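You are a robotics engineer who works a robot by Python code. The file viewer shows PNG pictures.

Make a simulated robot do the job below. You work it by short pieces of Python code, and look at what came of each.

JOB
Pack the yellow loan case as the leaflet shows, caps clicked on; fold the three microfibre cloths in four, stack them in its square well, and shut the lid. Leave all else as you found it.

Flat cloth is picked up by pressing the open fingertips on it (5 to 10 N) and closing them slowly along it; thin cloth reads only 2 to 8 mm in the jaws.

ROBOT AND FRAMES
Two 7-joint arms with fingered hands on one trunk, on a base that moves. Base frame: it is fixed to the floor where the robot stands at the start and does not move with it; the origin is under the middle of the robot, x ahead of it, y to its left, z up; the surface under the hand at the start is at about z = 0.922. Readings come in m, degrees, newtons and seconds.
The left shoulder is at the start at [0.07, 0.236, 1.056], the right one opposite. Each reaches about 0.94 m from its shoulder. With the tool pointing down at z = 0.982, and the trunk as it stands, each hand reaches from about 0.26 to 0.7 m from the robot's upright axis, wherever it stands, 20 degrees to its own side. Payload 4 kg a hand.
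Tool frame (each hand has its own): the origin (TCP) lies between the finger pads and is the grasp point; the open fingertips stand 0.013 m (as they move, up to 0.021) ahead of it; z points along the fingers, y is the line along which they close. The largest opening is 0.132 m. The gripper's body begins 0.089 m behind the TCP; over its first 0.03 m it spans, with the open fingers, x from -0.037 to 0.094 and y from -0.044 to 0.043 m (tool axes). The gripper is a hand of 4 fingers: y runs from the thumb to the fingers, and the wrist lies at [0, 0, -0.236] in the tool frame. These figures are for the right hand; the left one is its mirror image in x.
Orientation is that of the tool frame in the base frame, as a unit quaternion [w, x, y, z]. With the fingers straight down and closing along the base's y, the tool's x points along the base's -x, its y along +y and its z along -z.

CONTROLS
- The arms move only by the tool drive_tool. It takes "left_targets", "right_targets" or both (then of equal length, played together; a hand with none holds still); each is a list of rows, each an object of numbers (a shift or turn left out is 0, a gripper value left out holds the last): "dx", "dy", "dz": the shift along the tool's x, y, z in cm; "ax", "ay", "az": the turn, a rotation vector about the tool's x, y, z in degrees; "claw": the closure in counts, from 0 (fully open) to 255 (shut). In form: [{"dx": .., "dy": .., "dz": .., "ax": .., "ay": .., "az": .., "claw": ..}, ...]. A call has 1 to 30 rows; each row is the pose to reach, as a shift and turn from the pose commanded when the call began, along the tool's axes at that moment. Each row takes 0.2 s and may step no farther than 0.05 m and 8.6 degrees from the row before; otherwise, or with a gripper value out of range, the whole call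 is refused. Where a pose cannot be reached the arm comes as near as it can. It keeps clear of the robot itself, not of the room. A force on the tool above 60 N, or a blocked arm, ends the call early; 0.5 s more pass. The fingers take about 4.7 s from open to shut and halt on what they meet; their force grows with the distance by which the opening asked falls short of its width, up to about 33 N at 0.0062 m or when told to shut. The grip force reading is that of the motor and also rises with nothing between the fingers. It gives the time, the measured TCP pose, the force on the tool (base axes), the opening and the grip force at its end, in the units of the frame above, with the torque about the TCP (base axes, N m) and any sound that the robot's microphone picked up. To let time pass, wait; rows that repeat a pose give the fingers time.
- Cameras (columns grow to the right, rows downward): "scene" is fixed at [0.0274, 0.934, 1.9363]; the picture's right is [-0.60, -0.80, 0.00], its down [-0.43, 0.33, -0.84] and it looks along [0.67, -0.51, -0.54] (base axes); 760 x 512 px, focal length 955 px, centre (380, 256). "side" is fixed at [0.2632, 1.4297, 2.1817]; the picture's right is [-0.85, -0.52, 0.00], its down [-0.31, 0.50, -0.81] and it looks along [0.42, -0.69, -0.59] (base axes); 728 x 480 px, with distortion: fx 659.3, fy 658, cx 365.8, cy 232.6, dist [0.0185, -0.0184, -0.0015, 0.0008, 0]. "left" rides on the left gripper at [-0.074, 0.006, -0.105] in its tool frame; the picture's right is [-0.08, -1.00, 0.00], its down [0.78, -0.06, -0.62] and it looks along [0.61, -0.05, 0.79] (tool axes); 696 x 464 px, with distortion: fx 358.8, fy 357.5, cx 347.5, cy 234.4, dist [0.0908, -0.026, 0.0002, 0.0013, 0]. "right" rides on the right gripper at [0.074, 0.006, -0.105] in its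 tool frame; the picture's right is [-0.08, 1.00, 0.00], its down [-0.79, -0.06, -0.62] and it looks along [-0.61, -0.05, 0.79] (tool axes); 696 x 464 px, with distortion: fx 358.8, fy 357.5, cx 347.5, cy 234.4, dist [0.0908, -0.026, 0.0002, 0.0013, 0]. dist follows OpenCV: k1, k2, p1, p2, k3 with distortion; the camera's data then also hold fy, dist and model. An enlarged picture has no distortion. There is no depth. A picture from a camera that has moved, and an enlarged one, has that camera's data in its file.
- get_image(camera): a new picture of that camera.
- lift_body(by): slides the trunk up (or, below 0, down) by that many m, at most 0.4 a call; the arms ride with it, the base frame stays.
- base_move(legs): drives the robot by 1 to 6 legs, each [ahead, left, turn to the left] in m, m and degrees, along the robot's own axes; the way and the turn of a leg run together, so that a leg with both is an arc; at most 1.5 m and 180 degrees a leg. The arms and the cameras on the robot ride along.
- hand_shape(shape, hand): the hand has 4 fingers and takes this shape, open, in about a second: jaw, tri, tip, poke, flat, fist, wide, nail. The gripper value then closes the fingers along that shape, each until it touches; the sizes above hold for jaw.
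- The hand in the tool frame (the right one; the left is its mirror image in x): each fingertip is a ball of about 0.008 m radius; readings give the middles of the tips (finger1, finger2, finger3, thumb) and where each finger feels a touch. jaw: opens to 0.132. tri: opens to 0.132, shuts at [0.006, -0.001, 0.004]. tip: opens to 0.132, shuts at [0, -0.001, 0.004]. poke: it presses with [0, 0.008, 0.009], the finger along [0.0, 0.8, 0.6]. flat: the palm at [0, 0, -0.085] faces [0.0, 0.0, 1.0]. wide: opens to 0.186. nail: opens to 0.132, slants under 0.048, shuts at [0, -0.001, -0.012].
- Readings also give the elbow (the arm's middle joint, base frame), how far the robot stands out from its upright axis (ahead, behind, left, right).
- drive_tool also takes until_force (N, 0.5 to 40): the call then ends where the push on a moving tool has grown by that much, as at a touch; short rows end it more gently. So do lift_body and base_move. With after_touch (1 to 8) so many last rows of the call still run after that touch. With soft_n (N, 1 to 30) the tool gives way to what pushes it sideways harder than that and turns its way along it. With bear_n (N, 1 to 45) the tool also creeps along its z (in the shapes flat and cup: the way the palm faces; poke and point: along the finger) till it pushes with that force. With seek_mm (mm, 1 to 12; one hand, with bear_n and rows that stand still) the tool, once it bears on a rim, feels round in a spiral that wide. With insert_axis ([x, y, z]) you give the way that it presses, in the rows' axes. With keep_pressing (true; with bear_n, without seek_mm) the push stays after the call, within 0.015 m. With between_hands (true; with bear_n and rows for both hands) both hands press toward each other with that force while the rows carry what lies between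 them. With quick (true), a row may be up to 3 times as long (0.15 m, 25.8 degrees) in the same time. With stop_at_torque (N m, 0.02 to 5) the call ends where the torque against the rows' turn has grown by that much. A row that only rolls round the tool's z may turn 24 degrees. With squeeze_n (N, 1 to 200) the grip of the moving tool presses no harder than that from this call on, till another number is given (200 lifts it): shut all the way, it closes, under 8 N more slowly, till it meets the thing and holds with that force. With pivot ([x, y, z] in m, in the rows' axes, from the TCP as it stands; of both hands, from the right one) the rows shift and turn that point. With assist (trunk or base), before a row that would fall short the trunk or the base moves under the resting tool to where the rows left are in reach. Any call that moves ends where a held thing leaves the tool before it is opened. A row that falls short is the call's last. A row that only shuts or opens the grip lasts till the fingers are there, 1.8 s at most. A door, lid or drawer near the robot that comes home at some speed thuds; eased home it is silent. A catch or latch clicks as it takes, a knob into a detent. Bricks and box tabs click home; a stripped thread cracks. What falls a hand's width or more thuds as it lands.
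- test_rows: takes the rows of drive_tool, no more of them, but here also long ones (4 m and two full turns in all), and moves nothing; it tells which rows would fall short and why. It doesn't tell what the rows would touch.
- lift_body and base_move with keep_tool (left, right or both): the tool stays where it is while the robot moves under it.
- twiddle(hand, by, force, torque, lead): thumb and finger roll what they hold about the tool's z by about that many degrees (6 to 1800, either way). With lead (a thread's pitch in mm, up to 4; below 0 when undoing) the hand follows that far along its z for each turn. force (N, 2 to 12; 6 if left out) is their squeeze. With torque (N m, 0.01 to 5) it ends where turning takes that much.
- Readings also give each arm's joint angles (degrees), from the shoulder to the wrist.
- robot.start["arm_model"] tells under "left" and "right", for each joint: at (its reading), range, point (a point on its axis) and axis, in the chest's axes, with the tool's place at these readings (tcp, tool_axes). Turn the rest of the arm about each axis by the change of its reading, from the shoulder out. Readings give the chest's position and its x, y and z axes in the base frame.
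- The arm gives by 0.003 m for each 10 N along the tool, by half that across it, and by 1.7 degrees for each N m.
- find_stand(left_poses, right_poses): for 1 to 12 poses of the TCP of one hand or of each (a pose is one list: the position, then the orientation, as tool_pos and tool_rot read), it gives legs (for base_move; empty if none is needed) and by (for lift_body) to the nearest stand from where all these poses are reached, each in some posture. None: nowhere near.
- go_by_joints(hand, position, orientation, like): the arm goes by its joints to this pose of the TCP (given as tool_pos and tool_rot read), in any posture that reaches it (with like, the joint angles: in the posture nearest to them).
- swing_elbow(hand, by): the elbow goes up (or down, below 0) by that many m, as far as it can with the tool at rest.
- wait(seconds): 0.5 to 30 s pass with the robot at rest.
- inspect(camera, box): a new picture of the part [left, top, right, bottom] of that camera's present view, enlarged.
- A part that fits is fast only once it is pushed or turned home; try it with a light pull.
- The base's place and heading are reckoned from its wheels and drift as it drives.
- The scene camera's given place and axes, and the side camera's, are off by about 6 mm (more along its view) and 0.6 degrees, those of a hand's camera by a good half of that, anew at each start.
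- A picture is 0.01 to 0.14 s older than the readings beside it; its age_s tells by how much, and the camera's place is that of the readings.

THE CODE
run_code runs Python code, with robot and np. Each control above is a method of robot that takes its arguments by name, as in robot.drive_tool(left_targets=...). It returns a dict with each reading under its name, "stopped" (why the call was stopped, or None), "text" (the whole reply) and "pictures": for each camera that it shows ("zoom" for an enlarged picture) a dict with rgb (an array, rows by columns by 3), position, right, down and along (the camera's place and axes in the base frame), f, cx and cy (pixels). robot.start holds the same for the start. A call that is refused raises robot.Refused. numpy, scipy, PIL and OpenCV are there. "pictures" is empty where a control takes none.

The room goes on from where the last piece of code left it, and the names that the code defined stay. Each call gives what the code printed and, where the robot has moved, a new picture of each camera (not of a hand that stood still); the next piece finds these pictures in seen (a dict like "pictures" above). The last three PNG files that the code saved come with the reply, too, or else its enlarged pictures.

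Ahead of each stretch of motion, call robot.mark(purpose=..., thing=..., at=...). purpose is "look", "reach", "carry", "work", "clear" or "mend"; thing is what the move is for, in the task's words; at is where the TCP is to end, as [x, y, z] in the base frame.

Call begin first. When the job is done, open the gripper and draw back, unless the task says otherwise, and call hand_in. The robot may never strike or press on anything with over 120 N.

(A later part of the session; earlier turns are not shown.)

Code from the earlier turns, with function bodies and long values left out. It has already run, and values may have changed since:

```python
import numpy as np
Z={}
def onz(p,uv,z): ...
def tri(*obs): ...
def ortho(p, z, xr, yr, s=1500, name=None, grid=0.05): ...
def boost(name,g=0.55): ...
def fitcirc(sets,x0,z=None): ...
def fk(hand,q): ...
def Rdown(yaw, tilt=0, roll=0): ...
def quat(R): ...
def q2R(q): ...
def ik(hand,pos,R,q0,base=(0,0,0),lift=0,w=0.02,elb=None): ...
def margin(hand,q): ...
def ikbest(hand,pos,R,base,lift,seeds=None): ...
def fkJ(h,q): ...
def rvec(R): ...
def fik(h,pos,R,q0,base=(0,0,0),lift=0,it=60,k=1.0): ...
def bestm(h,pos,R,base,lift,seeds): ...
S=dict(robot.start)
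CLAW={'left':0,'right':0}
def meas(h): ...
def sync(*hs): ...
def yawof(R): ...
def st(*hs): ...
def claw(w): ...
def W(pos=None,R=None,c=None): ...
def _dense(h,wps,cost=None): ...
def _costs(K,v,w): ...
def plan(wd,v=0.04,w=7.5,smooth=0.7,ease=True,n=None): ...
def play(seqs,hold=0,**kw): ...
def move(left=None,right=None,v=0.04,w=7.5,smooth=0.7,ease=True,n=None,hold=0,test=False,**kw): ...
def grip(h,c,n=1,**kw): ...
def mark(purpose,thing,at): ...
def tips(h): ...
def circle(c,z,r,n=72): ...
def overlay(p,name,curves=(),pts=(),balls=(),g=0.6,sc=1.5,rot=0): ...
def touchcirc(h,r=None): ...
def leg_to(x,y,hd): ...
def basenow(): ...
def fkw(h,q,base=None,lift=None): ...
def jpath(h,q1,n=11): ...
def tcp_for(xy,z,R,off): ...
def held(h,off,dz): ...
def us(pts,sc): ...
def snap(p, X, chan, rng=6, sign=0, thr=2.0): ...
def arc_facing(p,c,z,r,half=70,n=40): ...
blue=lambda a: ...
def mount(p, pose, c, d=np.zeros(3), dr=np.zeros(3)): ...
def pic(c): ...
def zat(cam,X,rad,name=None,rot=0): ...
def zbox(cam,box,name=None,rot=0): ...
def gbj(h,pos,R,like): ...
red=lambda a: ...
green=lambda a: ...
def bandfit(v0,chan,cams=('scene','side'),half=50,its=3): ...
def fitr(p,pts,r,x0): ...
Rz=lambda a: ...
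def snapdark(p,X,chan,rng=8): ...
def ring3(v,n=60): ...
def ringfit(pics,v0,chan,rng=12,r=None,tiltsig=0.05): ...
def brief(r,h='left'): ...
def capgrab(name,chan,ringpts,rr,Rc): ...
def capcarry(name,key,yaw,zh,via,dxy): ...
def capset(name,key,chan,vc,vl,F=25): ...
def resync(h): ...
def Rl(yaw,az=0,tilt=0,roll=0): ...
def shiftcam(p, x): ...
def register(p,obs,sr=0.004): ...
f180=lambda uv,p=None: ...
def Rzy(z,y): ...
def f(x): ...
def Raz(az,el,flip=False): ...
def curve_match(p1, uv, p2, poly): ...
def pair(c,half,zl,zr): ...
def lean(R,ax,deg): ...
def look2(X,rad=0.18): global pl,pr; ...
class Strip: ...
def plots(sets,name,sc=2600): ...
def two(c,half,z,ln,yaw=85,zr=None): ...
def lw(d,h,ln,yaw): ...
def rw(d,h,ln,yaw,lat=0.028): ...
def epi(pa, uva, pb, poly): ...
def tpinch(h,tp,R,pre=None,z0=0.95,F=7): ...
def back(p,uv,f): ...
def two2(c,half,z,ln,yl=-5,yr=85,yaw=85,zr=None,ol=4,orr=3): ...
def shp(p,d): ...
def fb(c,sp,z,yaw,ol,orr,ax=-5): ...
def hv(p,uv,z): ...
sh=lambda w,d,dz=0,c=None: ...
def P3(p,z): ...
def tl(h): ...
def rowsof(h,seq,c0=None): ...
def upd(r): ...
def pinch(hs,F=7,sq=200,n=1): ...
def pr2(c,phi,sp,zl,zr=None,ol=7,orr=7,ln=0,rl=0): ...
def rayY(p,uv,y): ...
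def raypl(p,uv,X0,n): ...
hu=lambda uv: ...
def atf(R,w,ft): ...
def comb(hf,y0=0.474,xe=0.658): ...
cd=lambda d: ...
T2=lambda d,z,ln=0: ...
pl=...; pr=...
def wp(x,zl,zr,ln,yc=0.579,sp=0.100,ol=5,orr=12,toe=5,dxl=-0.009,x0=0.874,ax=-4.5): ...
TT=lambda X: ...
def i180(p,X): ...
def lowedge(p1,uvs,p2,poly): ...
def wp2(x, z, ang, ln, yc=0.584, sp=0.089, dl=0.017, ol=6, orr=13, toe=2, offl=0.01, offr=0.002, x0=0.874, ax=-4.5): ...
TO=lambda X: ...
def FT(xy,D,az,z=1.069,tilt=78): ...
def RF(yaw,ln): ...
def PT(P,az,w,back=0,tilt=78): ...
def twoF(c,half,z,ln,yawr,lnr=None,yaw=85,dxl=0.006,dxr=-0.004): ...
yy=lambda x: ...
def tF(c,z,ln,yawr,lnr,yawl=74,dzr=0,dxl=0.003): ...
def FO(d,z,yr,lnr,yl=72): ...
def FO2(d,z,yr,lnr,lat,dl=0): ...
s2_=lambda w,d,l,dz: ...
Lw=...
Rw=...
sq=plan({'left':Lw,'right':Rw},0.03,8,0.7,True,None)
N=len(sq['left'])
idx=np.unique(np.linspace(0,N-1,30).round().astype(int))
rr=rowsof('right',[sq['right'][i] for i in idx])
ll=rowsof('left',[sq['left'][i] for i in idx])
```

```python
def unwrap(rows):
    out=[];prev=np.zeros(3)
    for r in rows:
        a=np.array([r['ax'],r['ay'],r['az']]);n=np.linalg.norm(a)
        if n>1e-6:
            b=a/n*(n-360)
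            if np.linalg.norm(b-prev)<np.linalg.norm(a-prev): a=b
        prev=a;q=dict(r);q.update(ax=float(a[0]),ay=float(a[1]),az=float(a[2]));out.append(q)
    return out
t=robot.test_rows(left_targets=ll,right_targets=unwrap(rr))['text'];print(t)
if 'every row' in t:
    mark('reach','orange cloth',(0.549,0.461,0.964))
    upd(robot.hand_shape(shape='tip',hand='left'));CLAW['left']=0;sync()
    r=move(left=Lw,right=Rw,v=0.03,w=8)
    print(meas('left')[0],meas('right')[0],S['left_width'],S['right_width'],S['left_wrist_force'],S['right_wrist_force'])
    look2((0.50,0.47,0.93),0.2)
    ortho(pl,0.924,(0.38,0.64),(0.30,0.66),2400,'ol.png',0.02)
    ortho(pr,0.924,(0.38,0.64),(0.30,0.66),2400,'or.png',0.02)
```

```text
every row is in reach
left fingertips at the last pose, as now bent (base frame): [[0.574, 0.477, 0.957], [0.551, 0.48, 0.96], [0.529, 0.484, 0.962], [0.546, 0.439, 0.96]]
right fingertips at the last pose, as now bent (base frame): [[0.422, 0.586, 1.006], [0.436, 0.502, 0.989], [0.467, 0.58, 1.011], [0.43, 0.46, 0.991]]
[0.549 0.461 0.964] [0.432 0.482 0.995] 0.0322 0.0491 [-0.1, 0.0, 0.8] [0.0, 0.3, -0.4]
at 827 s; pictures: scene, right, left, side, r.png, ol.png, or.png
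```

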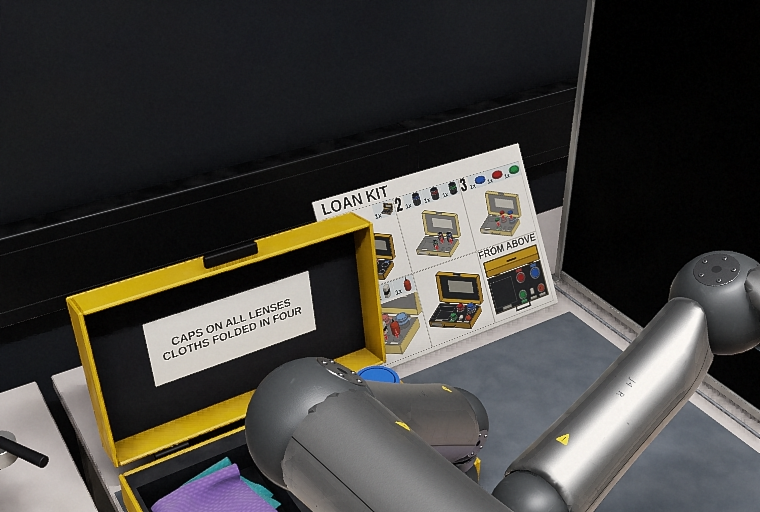

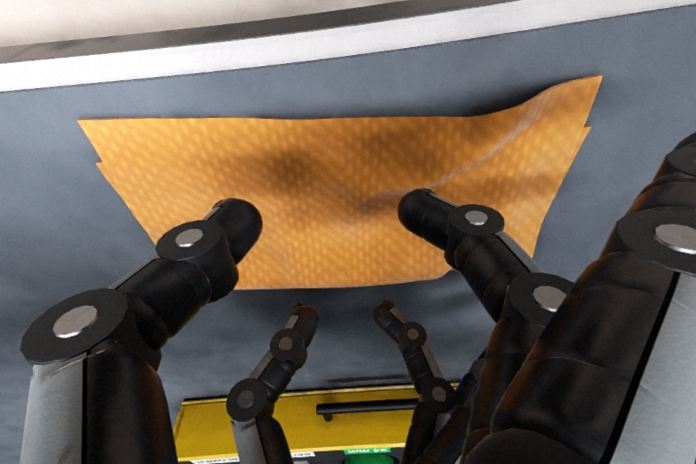

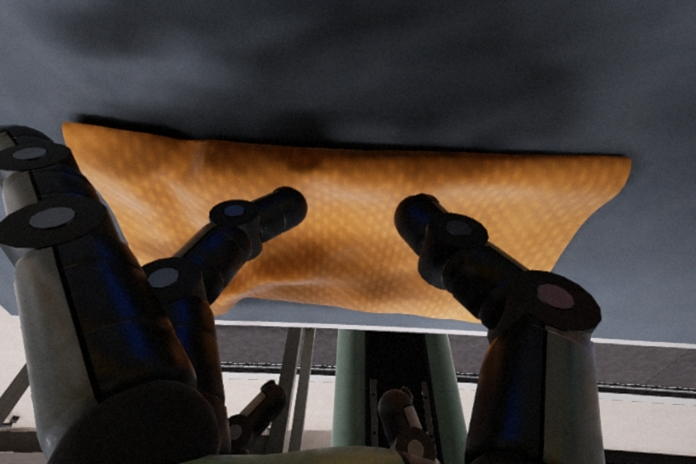

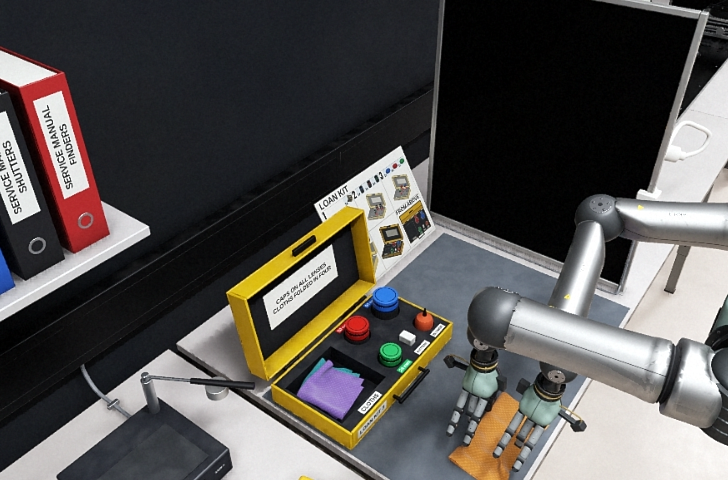

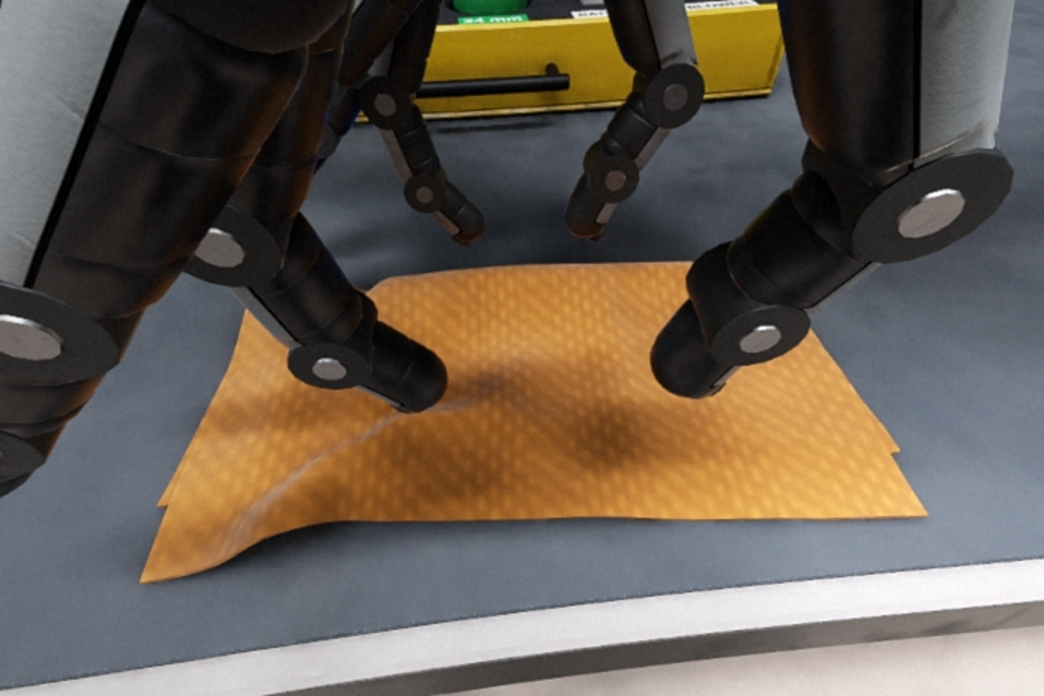

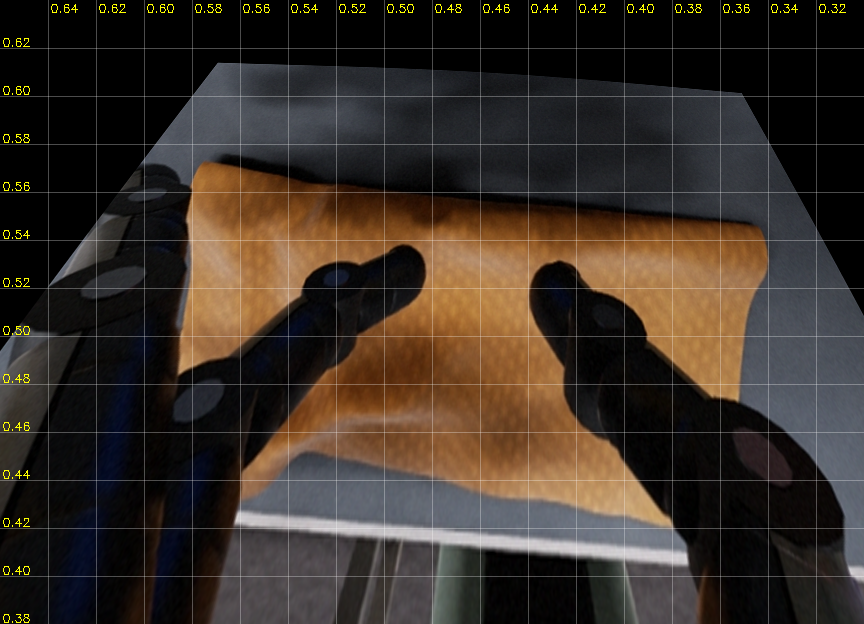

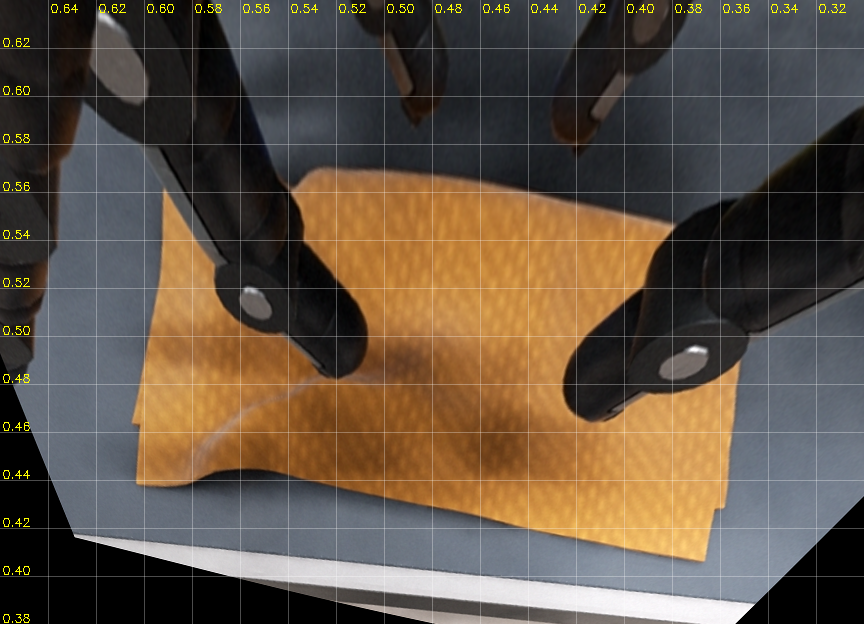

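```python
print(tips('left'))
mark('reach','orange cloth',(0.547,0.463,0.9375))
r=move(left=[W((0.547,0.463,0.9375),Rl(-7,173,6,-1),claw(0.033))],v=0.012)
print(meas('left')[0],S['left_wrist_force'])
mark('work','orange cloth',(0.547,0.463,0.934))
r=pinch('left',F=8,n=2)
print(meas('left')[0],S['left_width'],S['left_wrist_force'],S['left_gripper_force'])
look2((0.50,0.47,0.93),0.2)
```

```text
[[0.586 0.554 0.971]
 [0.551 0.485 0.958]
 [0.541 0.566 0.982]
 [0.545 0.435 0.961]]
[0.547 0.463 0.939] [-0.5, -0.4, 1.7]
[0.547 0.461 0.935] 0.0066 [-1.0, -1.5, 6.4] 32.7
at 831 s; pictures: scene, left, side, s2.png, l.png, r.png
```

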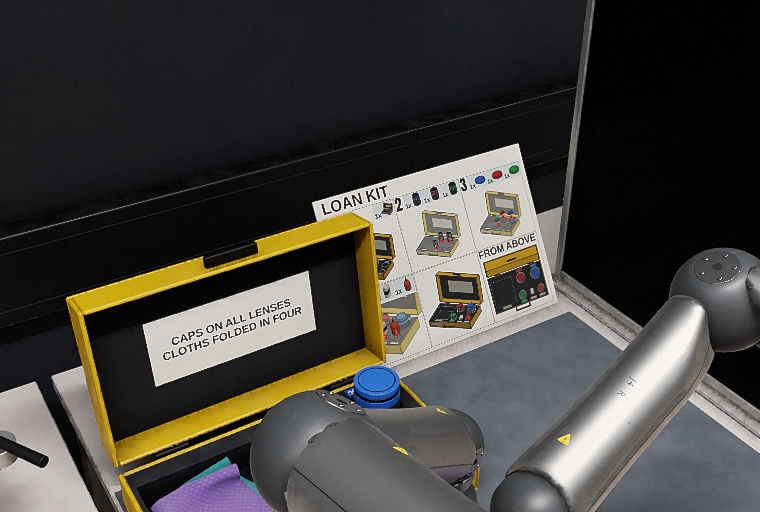

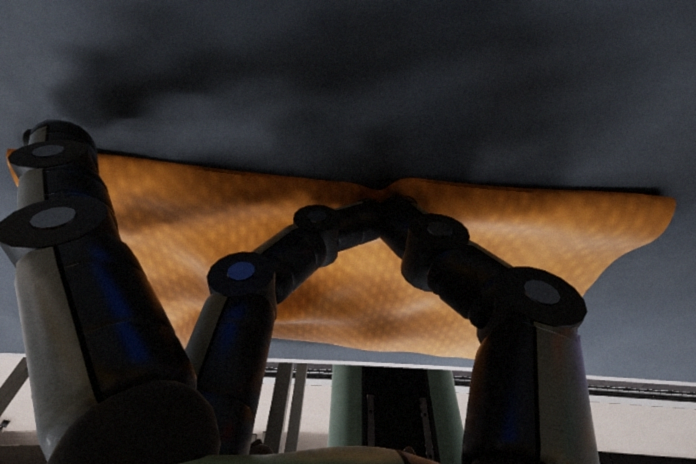

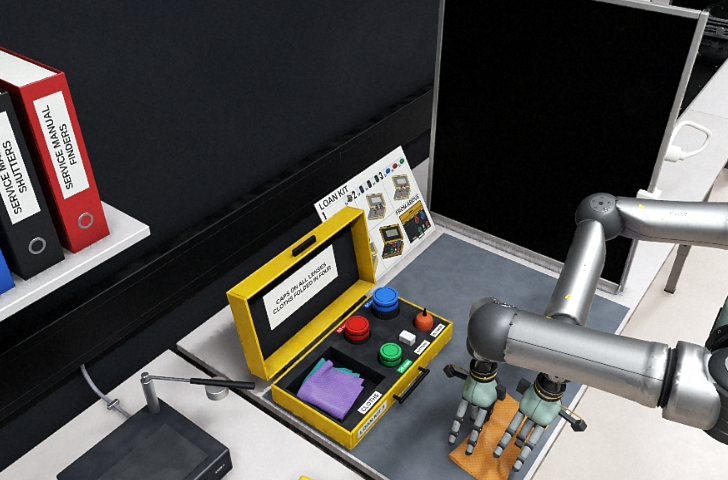

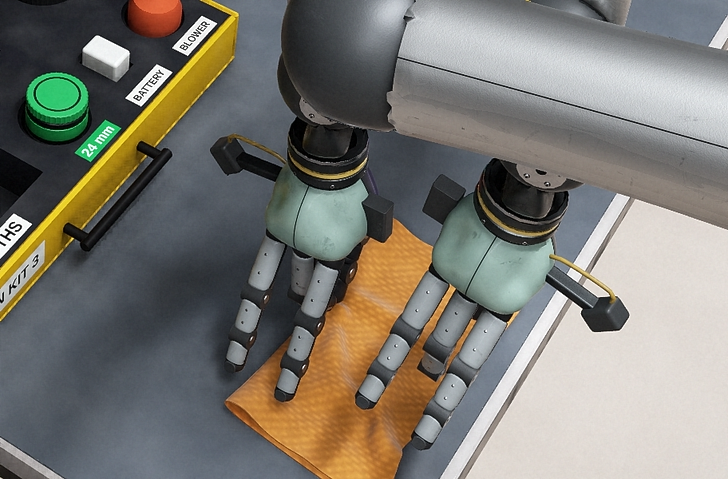

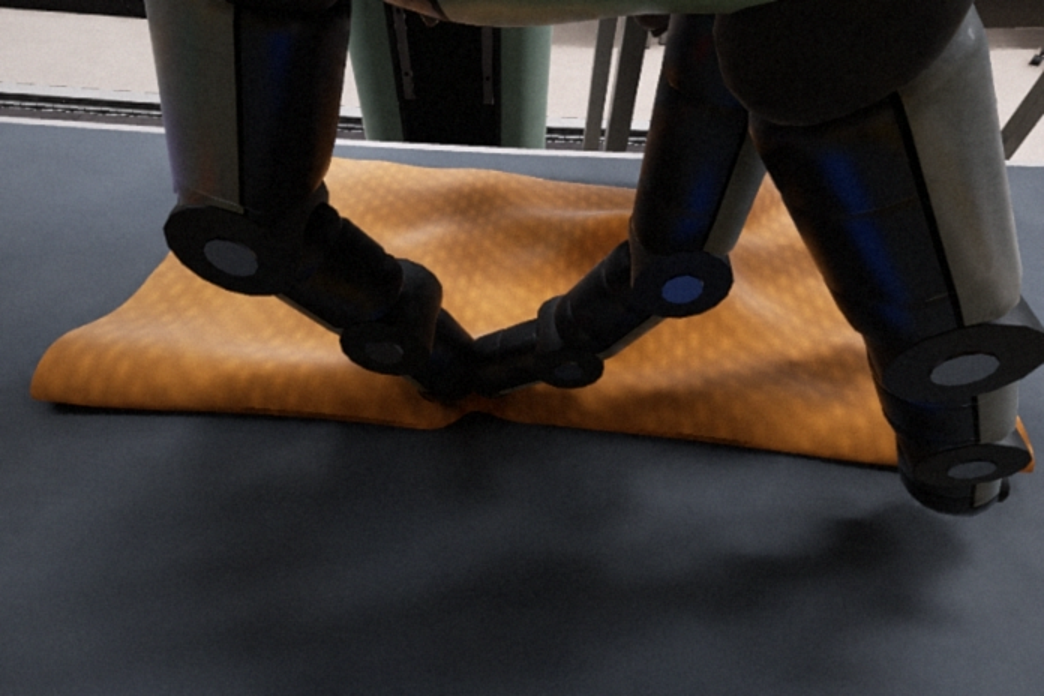

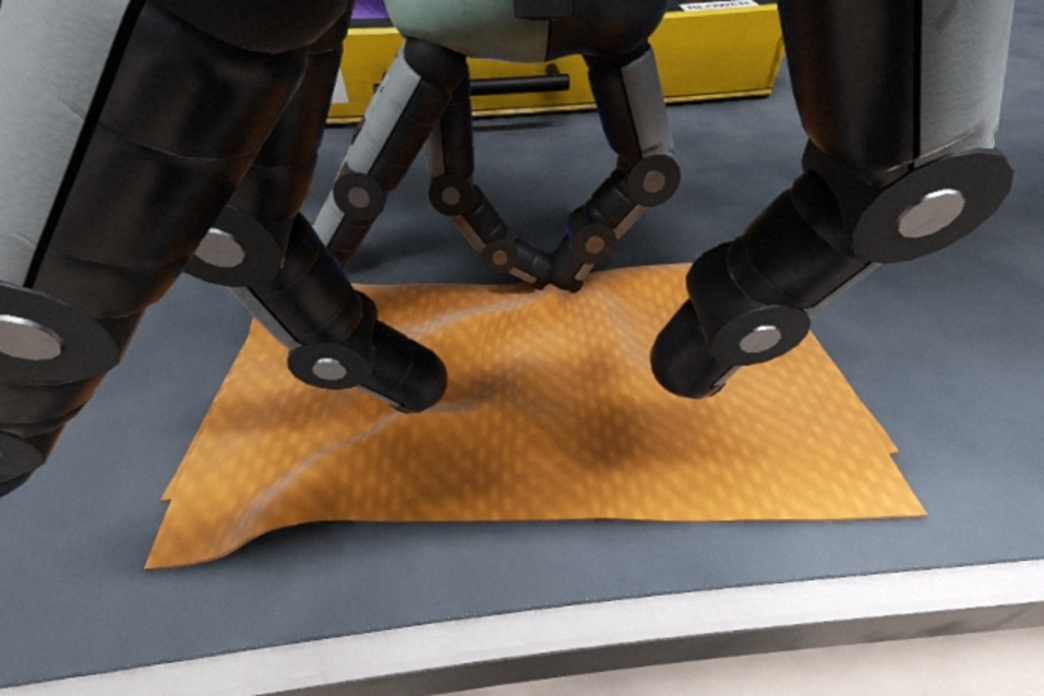

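```python
X=meas('left')[0]+np.array([0,0,-0.005])
Z['a']=zat('left',X,0.035,'a.png',180)
Z['b']=zat('right',X,0.04,'b.png',180)
print({k:S[k] for k in S if 'touch' in k or 'fingertips' in k})
```

```text
{'left_fingertips': [[-0.0225, 0.0884, -0.0009], [0.0004, -0.0062, 0.001], [0.023, 0.09, -0.0019], [-0.0003, -0.0177, 0.0014]], 'right_fingertips': [[0.0223, 0.1016, -0.0121], [0.0, 0.0317, 0.0047], [-0.023, 0.1027, -0.0116], [0.0005, -0.0335, 0.0028]]}
at 831 s; pictures: a.png, b.png
```

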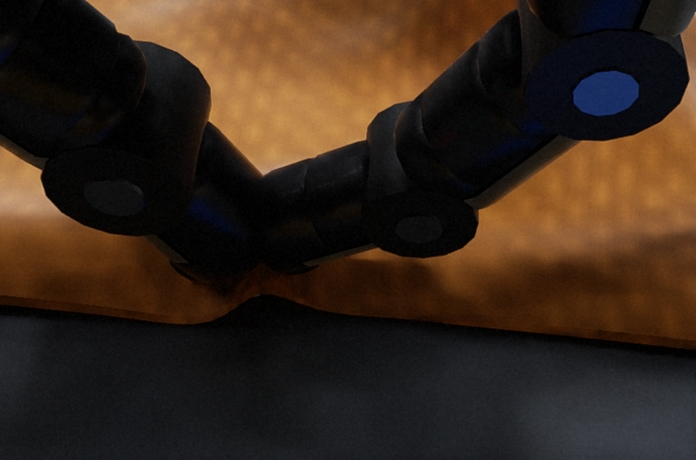

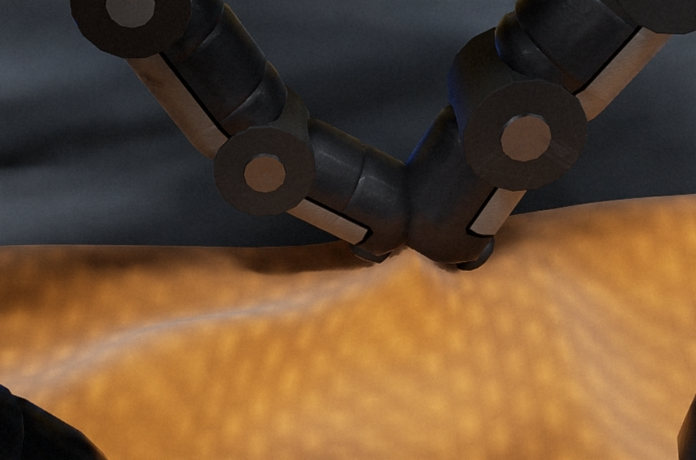

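```python
f2=np.array([np.cos(np.radians(-7)),np.sin(np.radians(-7)),0]);g2=np.array([-f2[1],f2[0],0])
p0=meas('left')[0].copy();RL=Rl(-7,173,6,-1)
mark('work','orange cloth',p0+f2*0.033+[0,0,0.032])
r=move(left=[W(p0+f2*0.002+[0,0,0.014],RL,255),W(p0+f2*0.033+[0,0,0.032],RL,255)],v=0.008)
print(meas('left')[0],S['left_width'],S['left_wrist_force'],S['left_gripper_force'],S['left_fingertips'])
look2((0.52,0.47,0.93),0.2)
```

```text
[0.58  0.458 0.968] 0.006 [-0.2, -0.1, 0.8] 33.0 [[-0.0227, 0.0781, 0.004], [-0.0001, -0.0073, 0.0002], [0.0232, 0.0776, 0.004], [-0.0003, -0.0177, 0.0014]]
at 834 s; pictures: scene, left, side, s2.png, l.png, r.png
```

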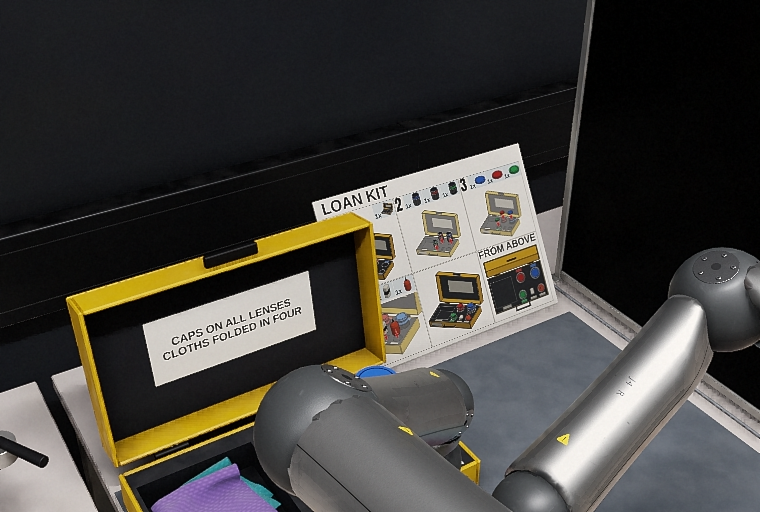

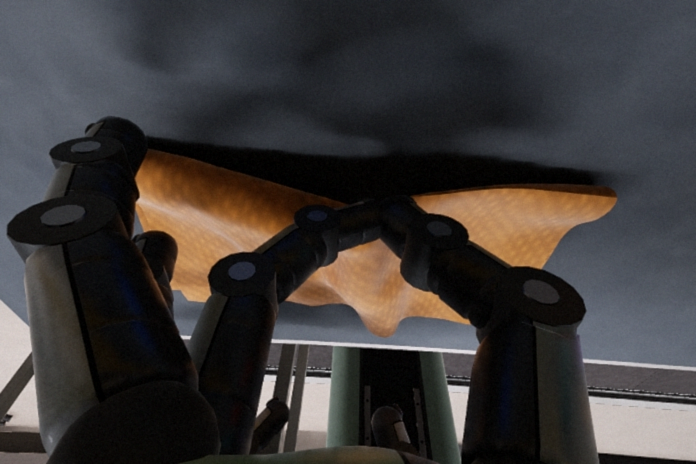

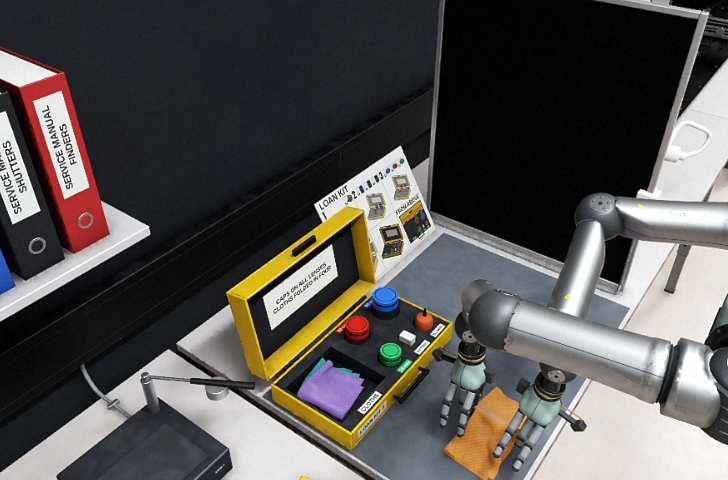

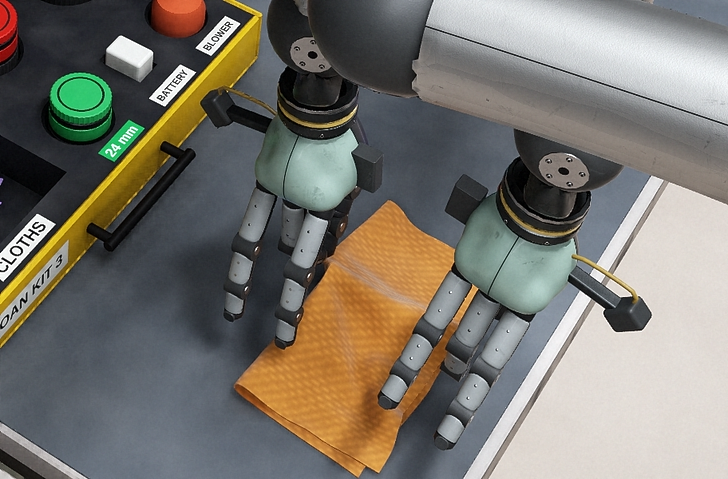

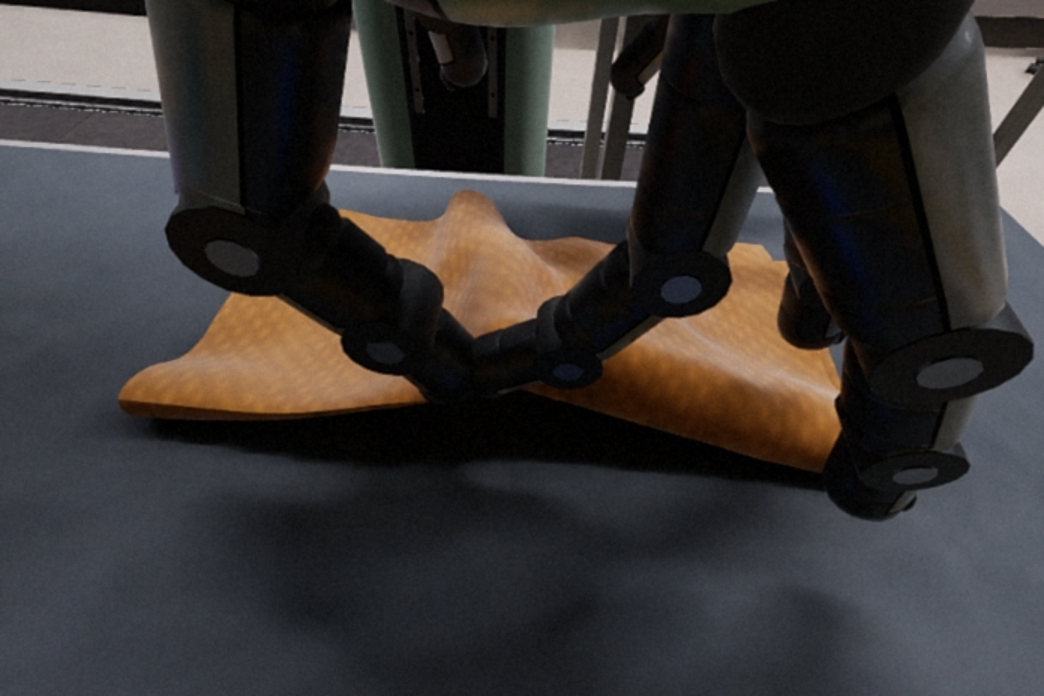

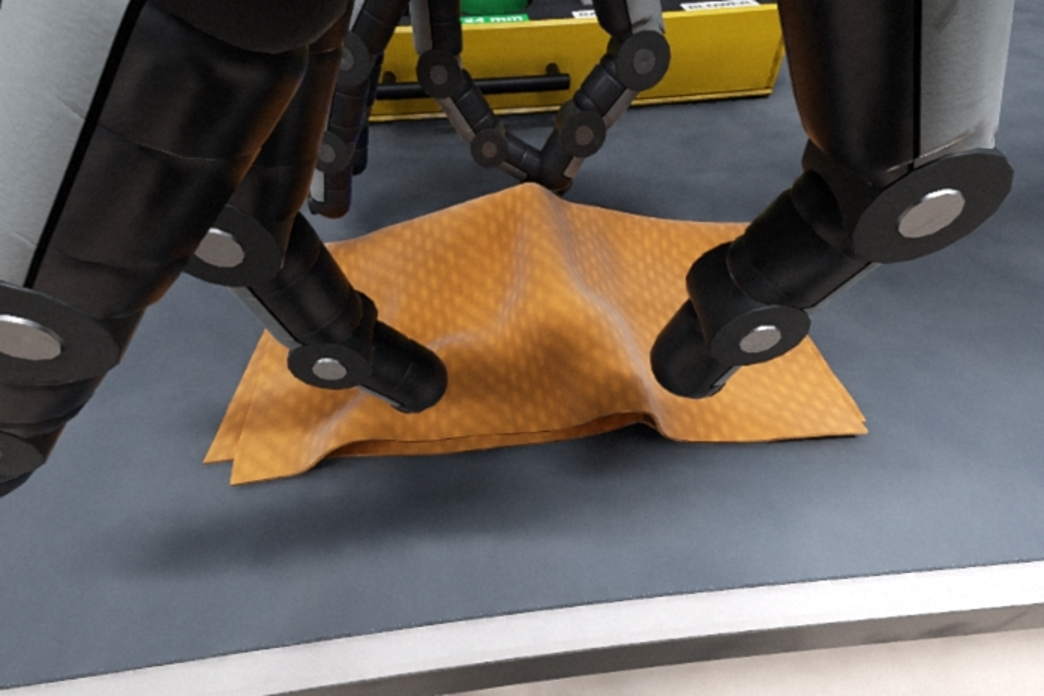

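```python
ortho(pr,0.925,(0.40,0.64),(0.32,0.64),3000,'or.png',0.02)
Z['b']=zat('right',np.array([0.465,0.475,0.93]),0.075,'b.png',180)
for n_,uv in dict(TL=(231,484),TR=(866,433),BL=(204,462),BR=(866,418),fl_r=(665,438)).items(): print(n_,onz(pr,hu(uv),0.924).round(4))
print(tri((pr,hu((628,412))),(pl,hu((468,191)))))
print(tips('left'))
```

```text
TL [0.466 0.583 0.924]
TR [0.437 0.364 0.924]
BL [0.478 0.593 0.924]
BR [0.443 0.36  0.924]
fl_r [0.45  0.433 0.924]
(array([0.454, 0.444, 0.938]), array([0.003, 0.003]))
[[0.611 0.533 0.963]
 [0.579 0.451 0.967]
 [0.566 0.538 0.968]
 [0.577 0.441 0.966]]
at 834 s; pictures: or.png, b.png
```

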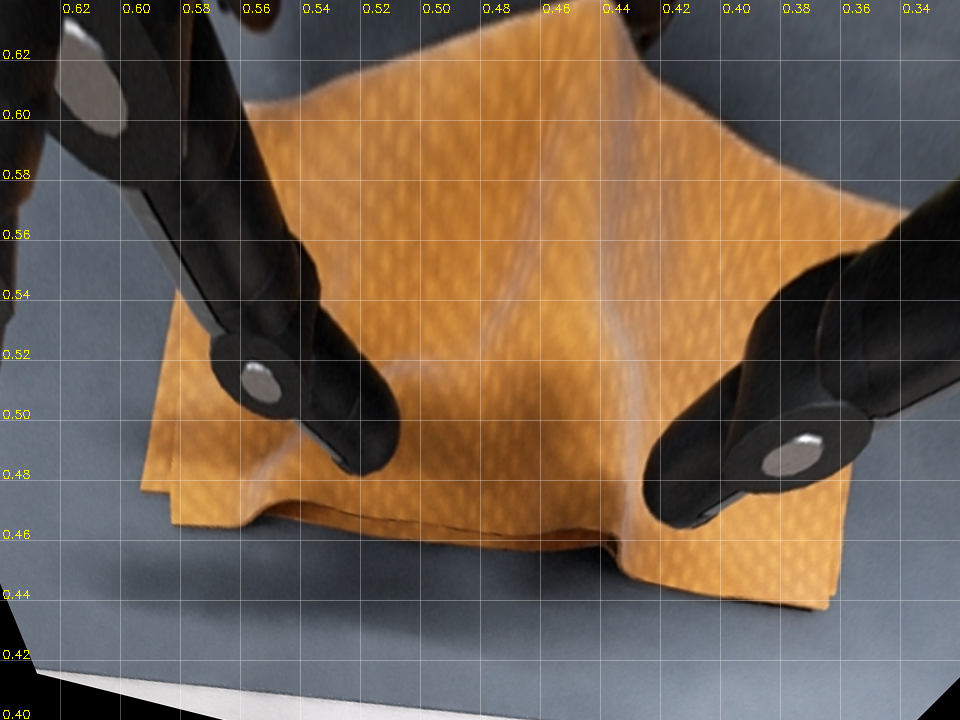

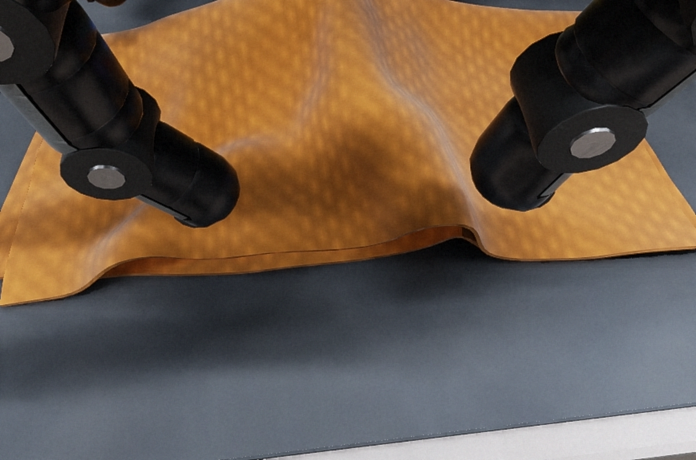

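```python
p1=meas('left')[0].copy()
tg=p1+f2*0.010+g2*0.022+[0,0,0.008]
mark('work','orange cloth',tg)
r=move(left=[W(tg,RL,255)],v=0.008)
print(meas('left')[0],S['left_width'])
look2((0.52,0.47,0.93),0.2)
ortho(pr,0.925,(0.40,0.64),(0.32,0.64),3000,'or.png',0.02)
```

```text
STOPPED: stopped in row 5 (left hand): the held thing left the tool; the commanded pose is now the measured one
[0.592 0.481 0.977] 0.0048
at 835 s; pictures: scene, left, side, l.png, r.png, or.png
```

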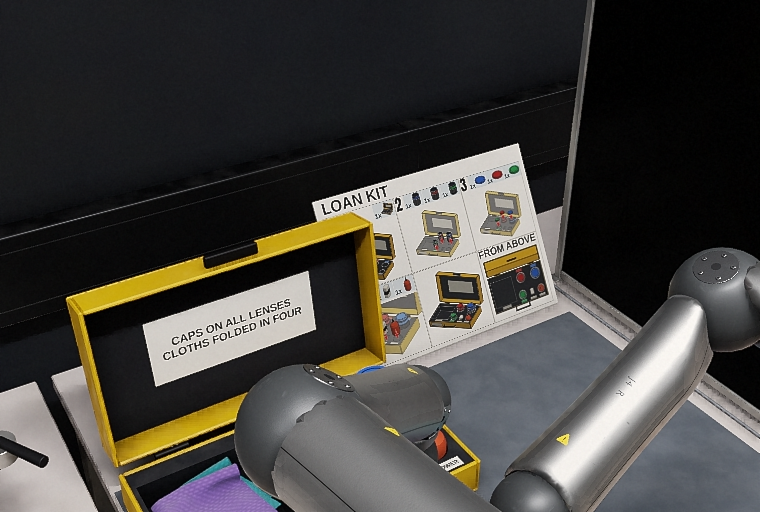

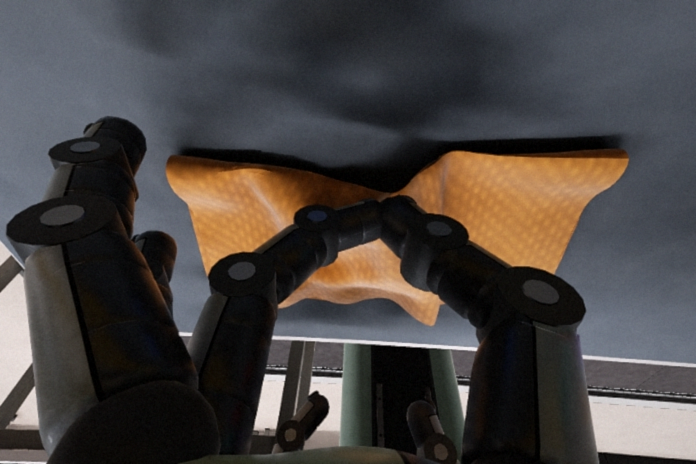

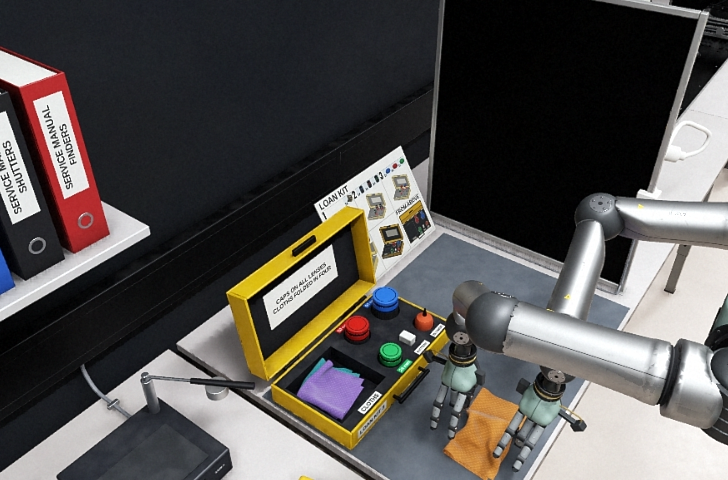

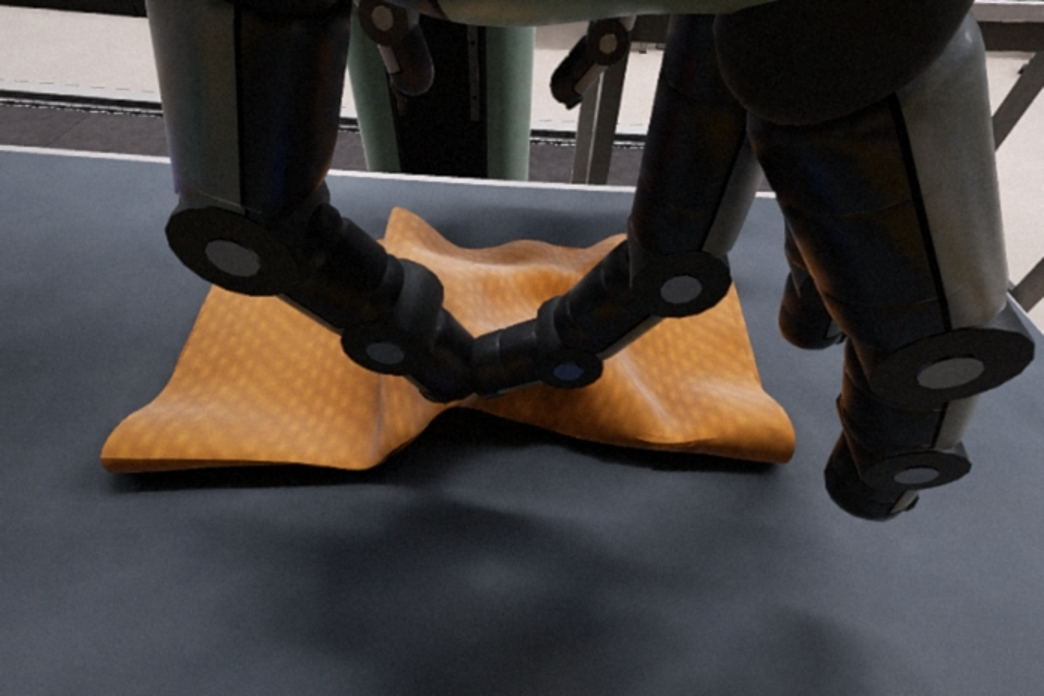

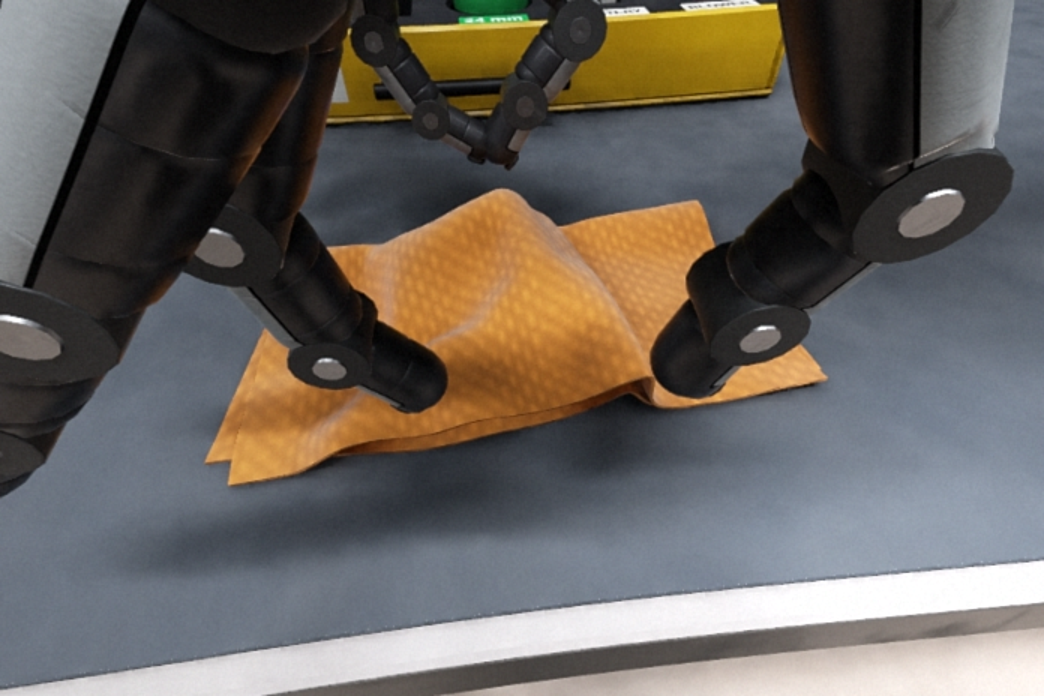

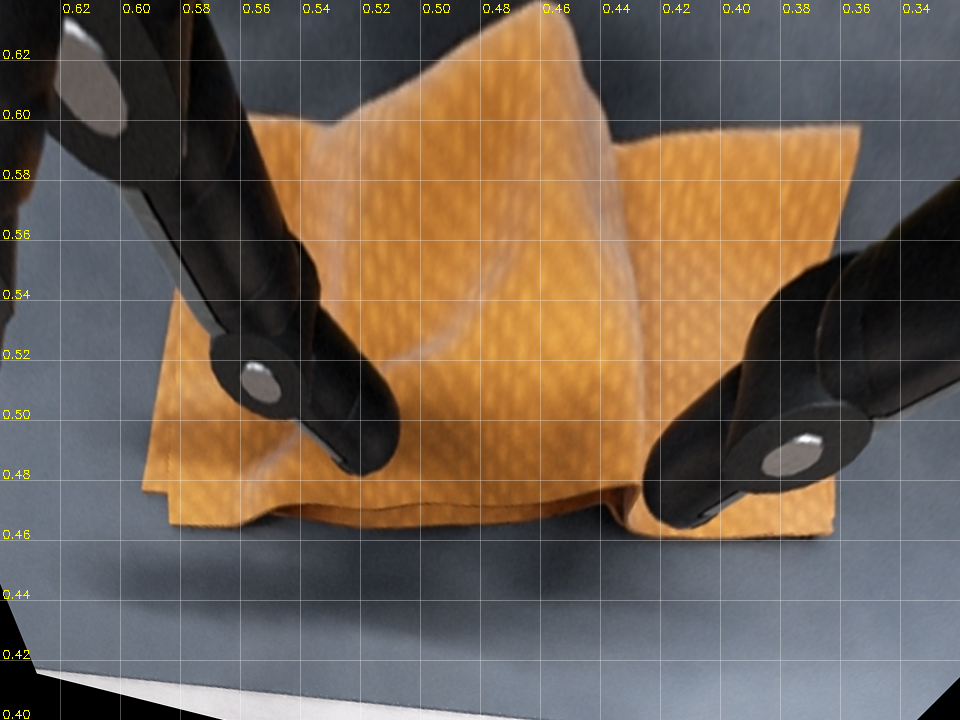

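```python
print('peak',tri((pr,hu((503,189))),(pl,hu((460,402)))))
print('flute end',tri((pr,hu((640,378))),(pl,hu((397,208)))))
print('crease R',tri((pr,hu((697,201))),(pl,hu((103,462)))))
print('foot R',tri((pr,hu((562,226))),(pl,hu((368,466)))))
print('foot L',tri((pr,hu((378,245))),(pl,hu((640,441)))))
Z['s2']=zat('side',np.array([0.53,0.47,0.94]),0.14,'s2.png')
Z['a']=zat('left',np.array([0.57,0.47,0.945]),0.07,'a.png',180)
Z['b']=zat('right',np.array([0.52,0.47,0.945]),0.09,'b.png',180)
```

```text
peak (array([0.588, 0.465, 0.953]), array([0.001, 0.001]))
flute end (array([0.468, 0.435, 0.938]), array([0.003, 0.003]))
crease R (array([0.588, 0.36 , 0.93 ]), array([0.001, 0.001]))
foot R (array([0.59 , 0.434, 0.926]), array([0.001, 0.001]))
foot L (array([0.586, 0.525, 0.93 ]), array([0.005, 0.005]))
at 835 s; pictures: s2.png, a.png, b.png
```

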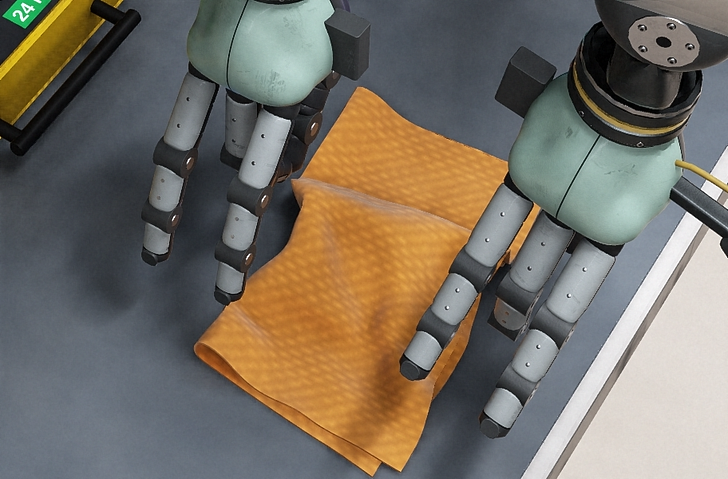

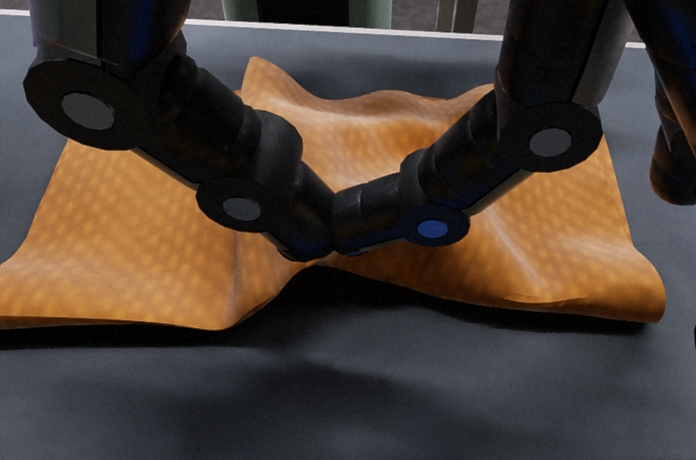

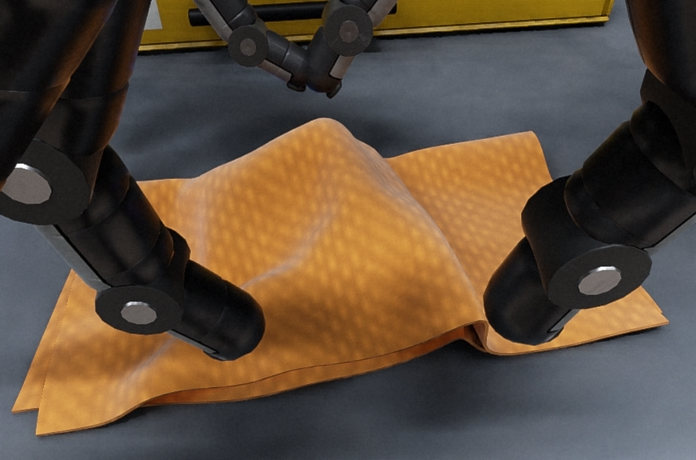

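```python
sync();RL=Rl(-3,177,6,-1)
mark('mend','orange cloth',(0.575,0.464,0.947))
r=move(left=[W((0.584,0.472,0.977),RL,claw(0.03)),W((0.575,0.464,0.970),RL,claw(0.042)),W((0.575,0.464,0.947),RL,claw(0.042))],n=12)
print(meas('left')[0],S['left_width'],S['left_wrist_force']);print(tips('left'))
look2((0.53,0.47,0.94),0.14)
```

```text
[0.575 0.464 0.947] 0.0405 [0.1, 0.1, 1.0]
[[0.604 0.565 0.958]
 [0.576 0.493 0.943]
 [0.559 0.567 0.963]
 [0.573 0.434 0.943]]
at 838 s; pictures: scene, left, side, s2.png, l.png, r.png
```

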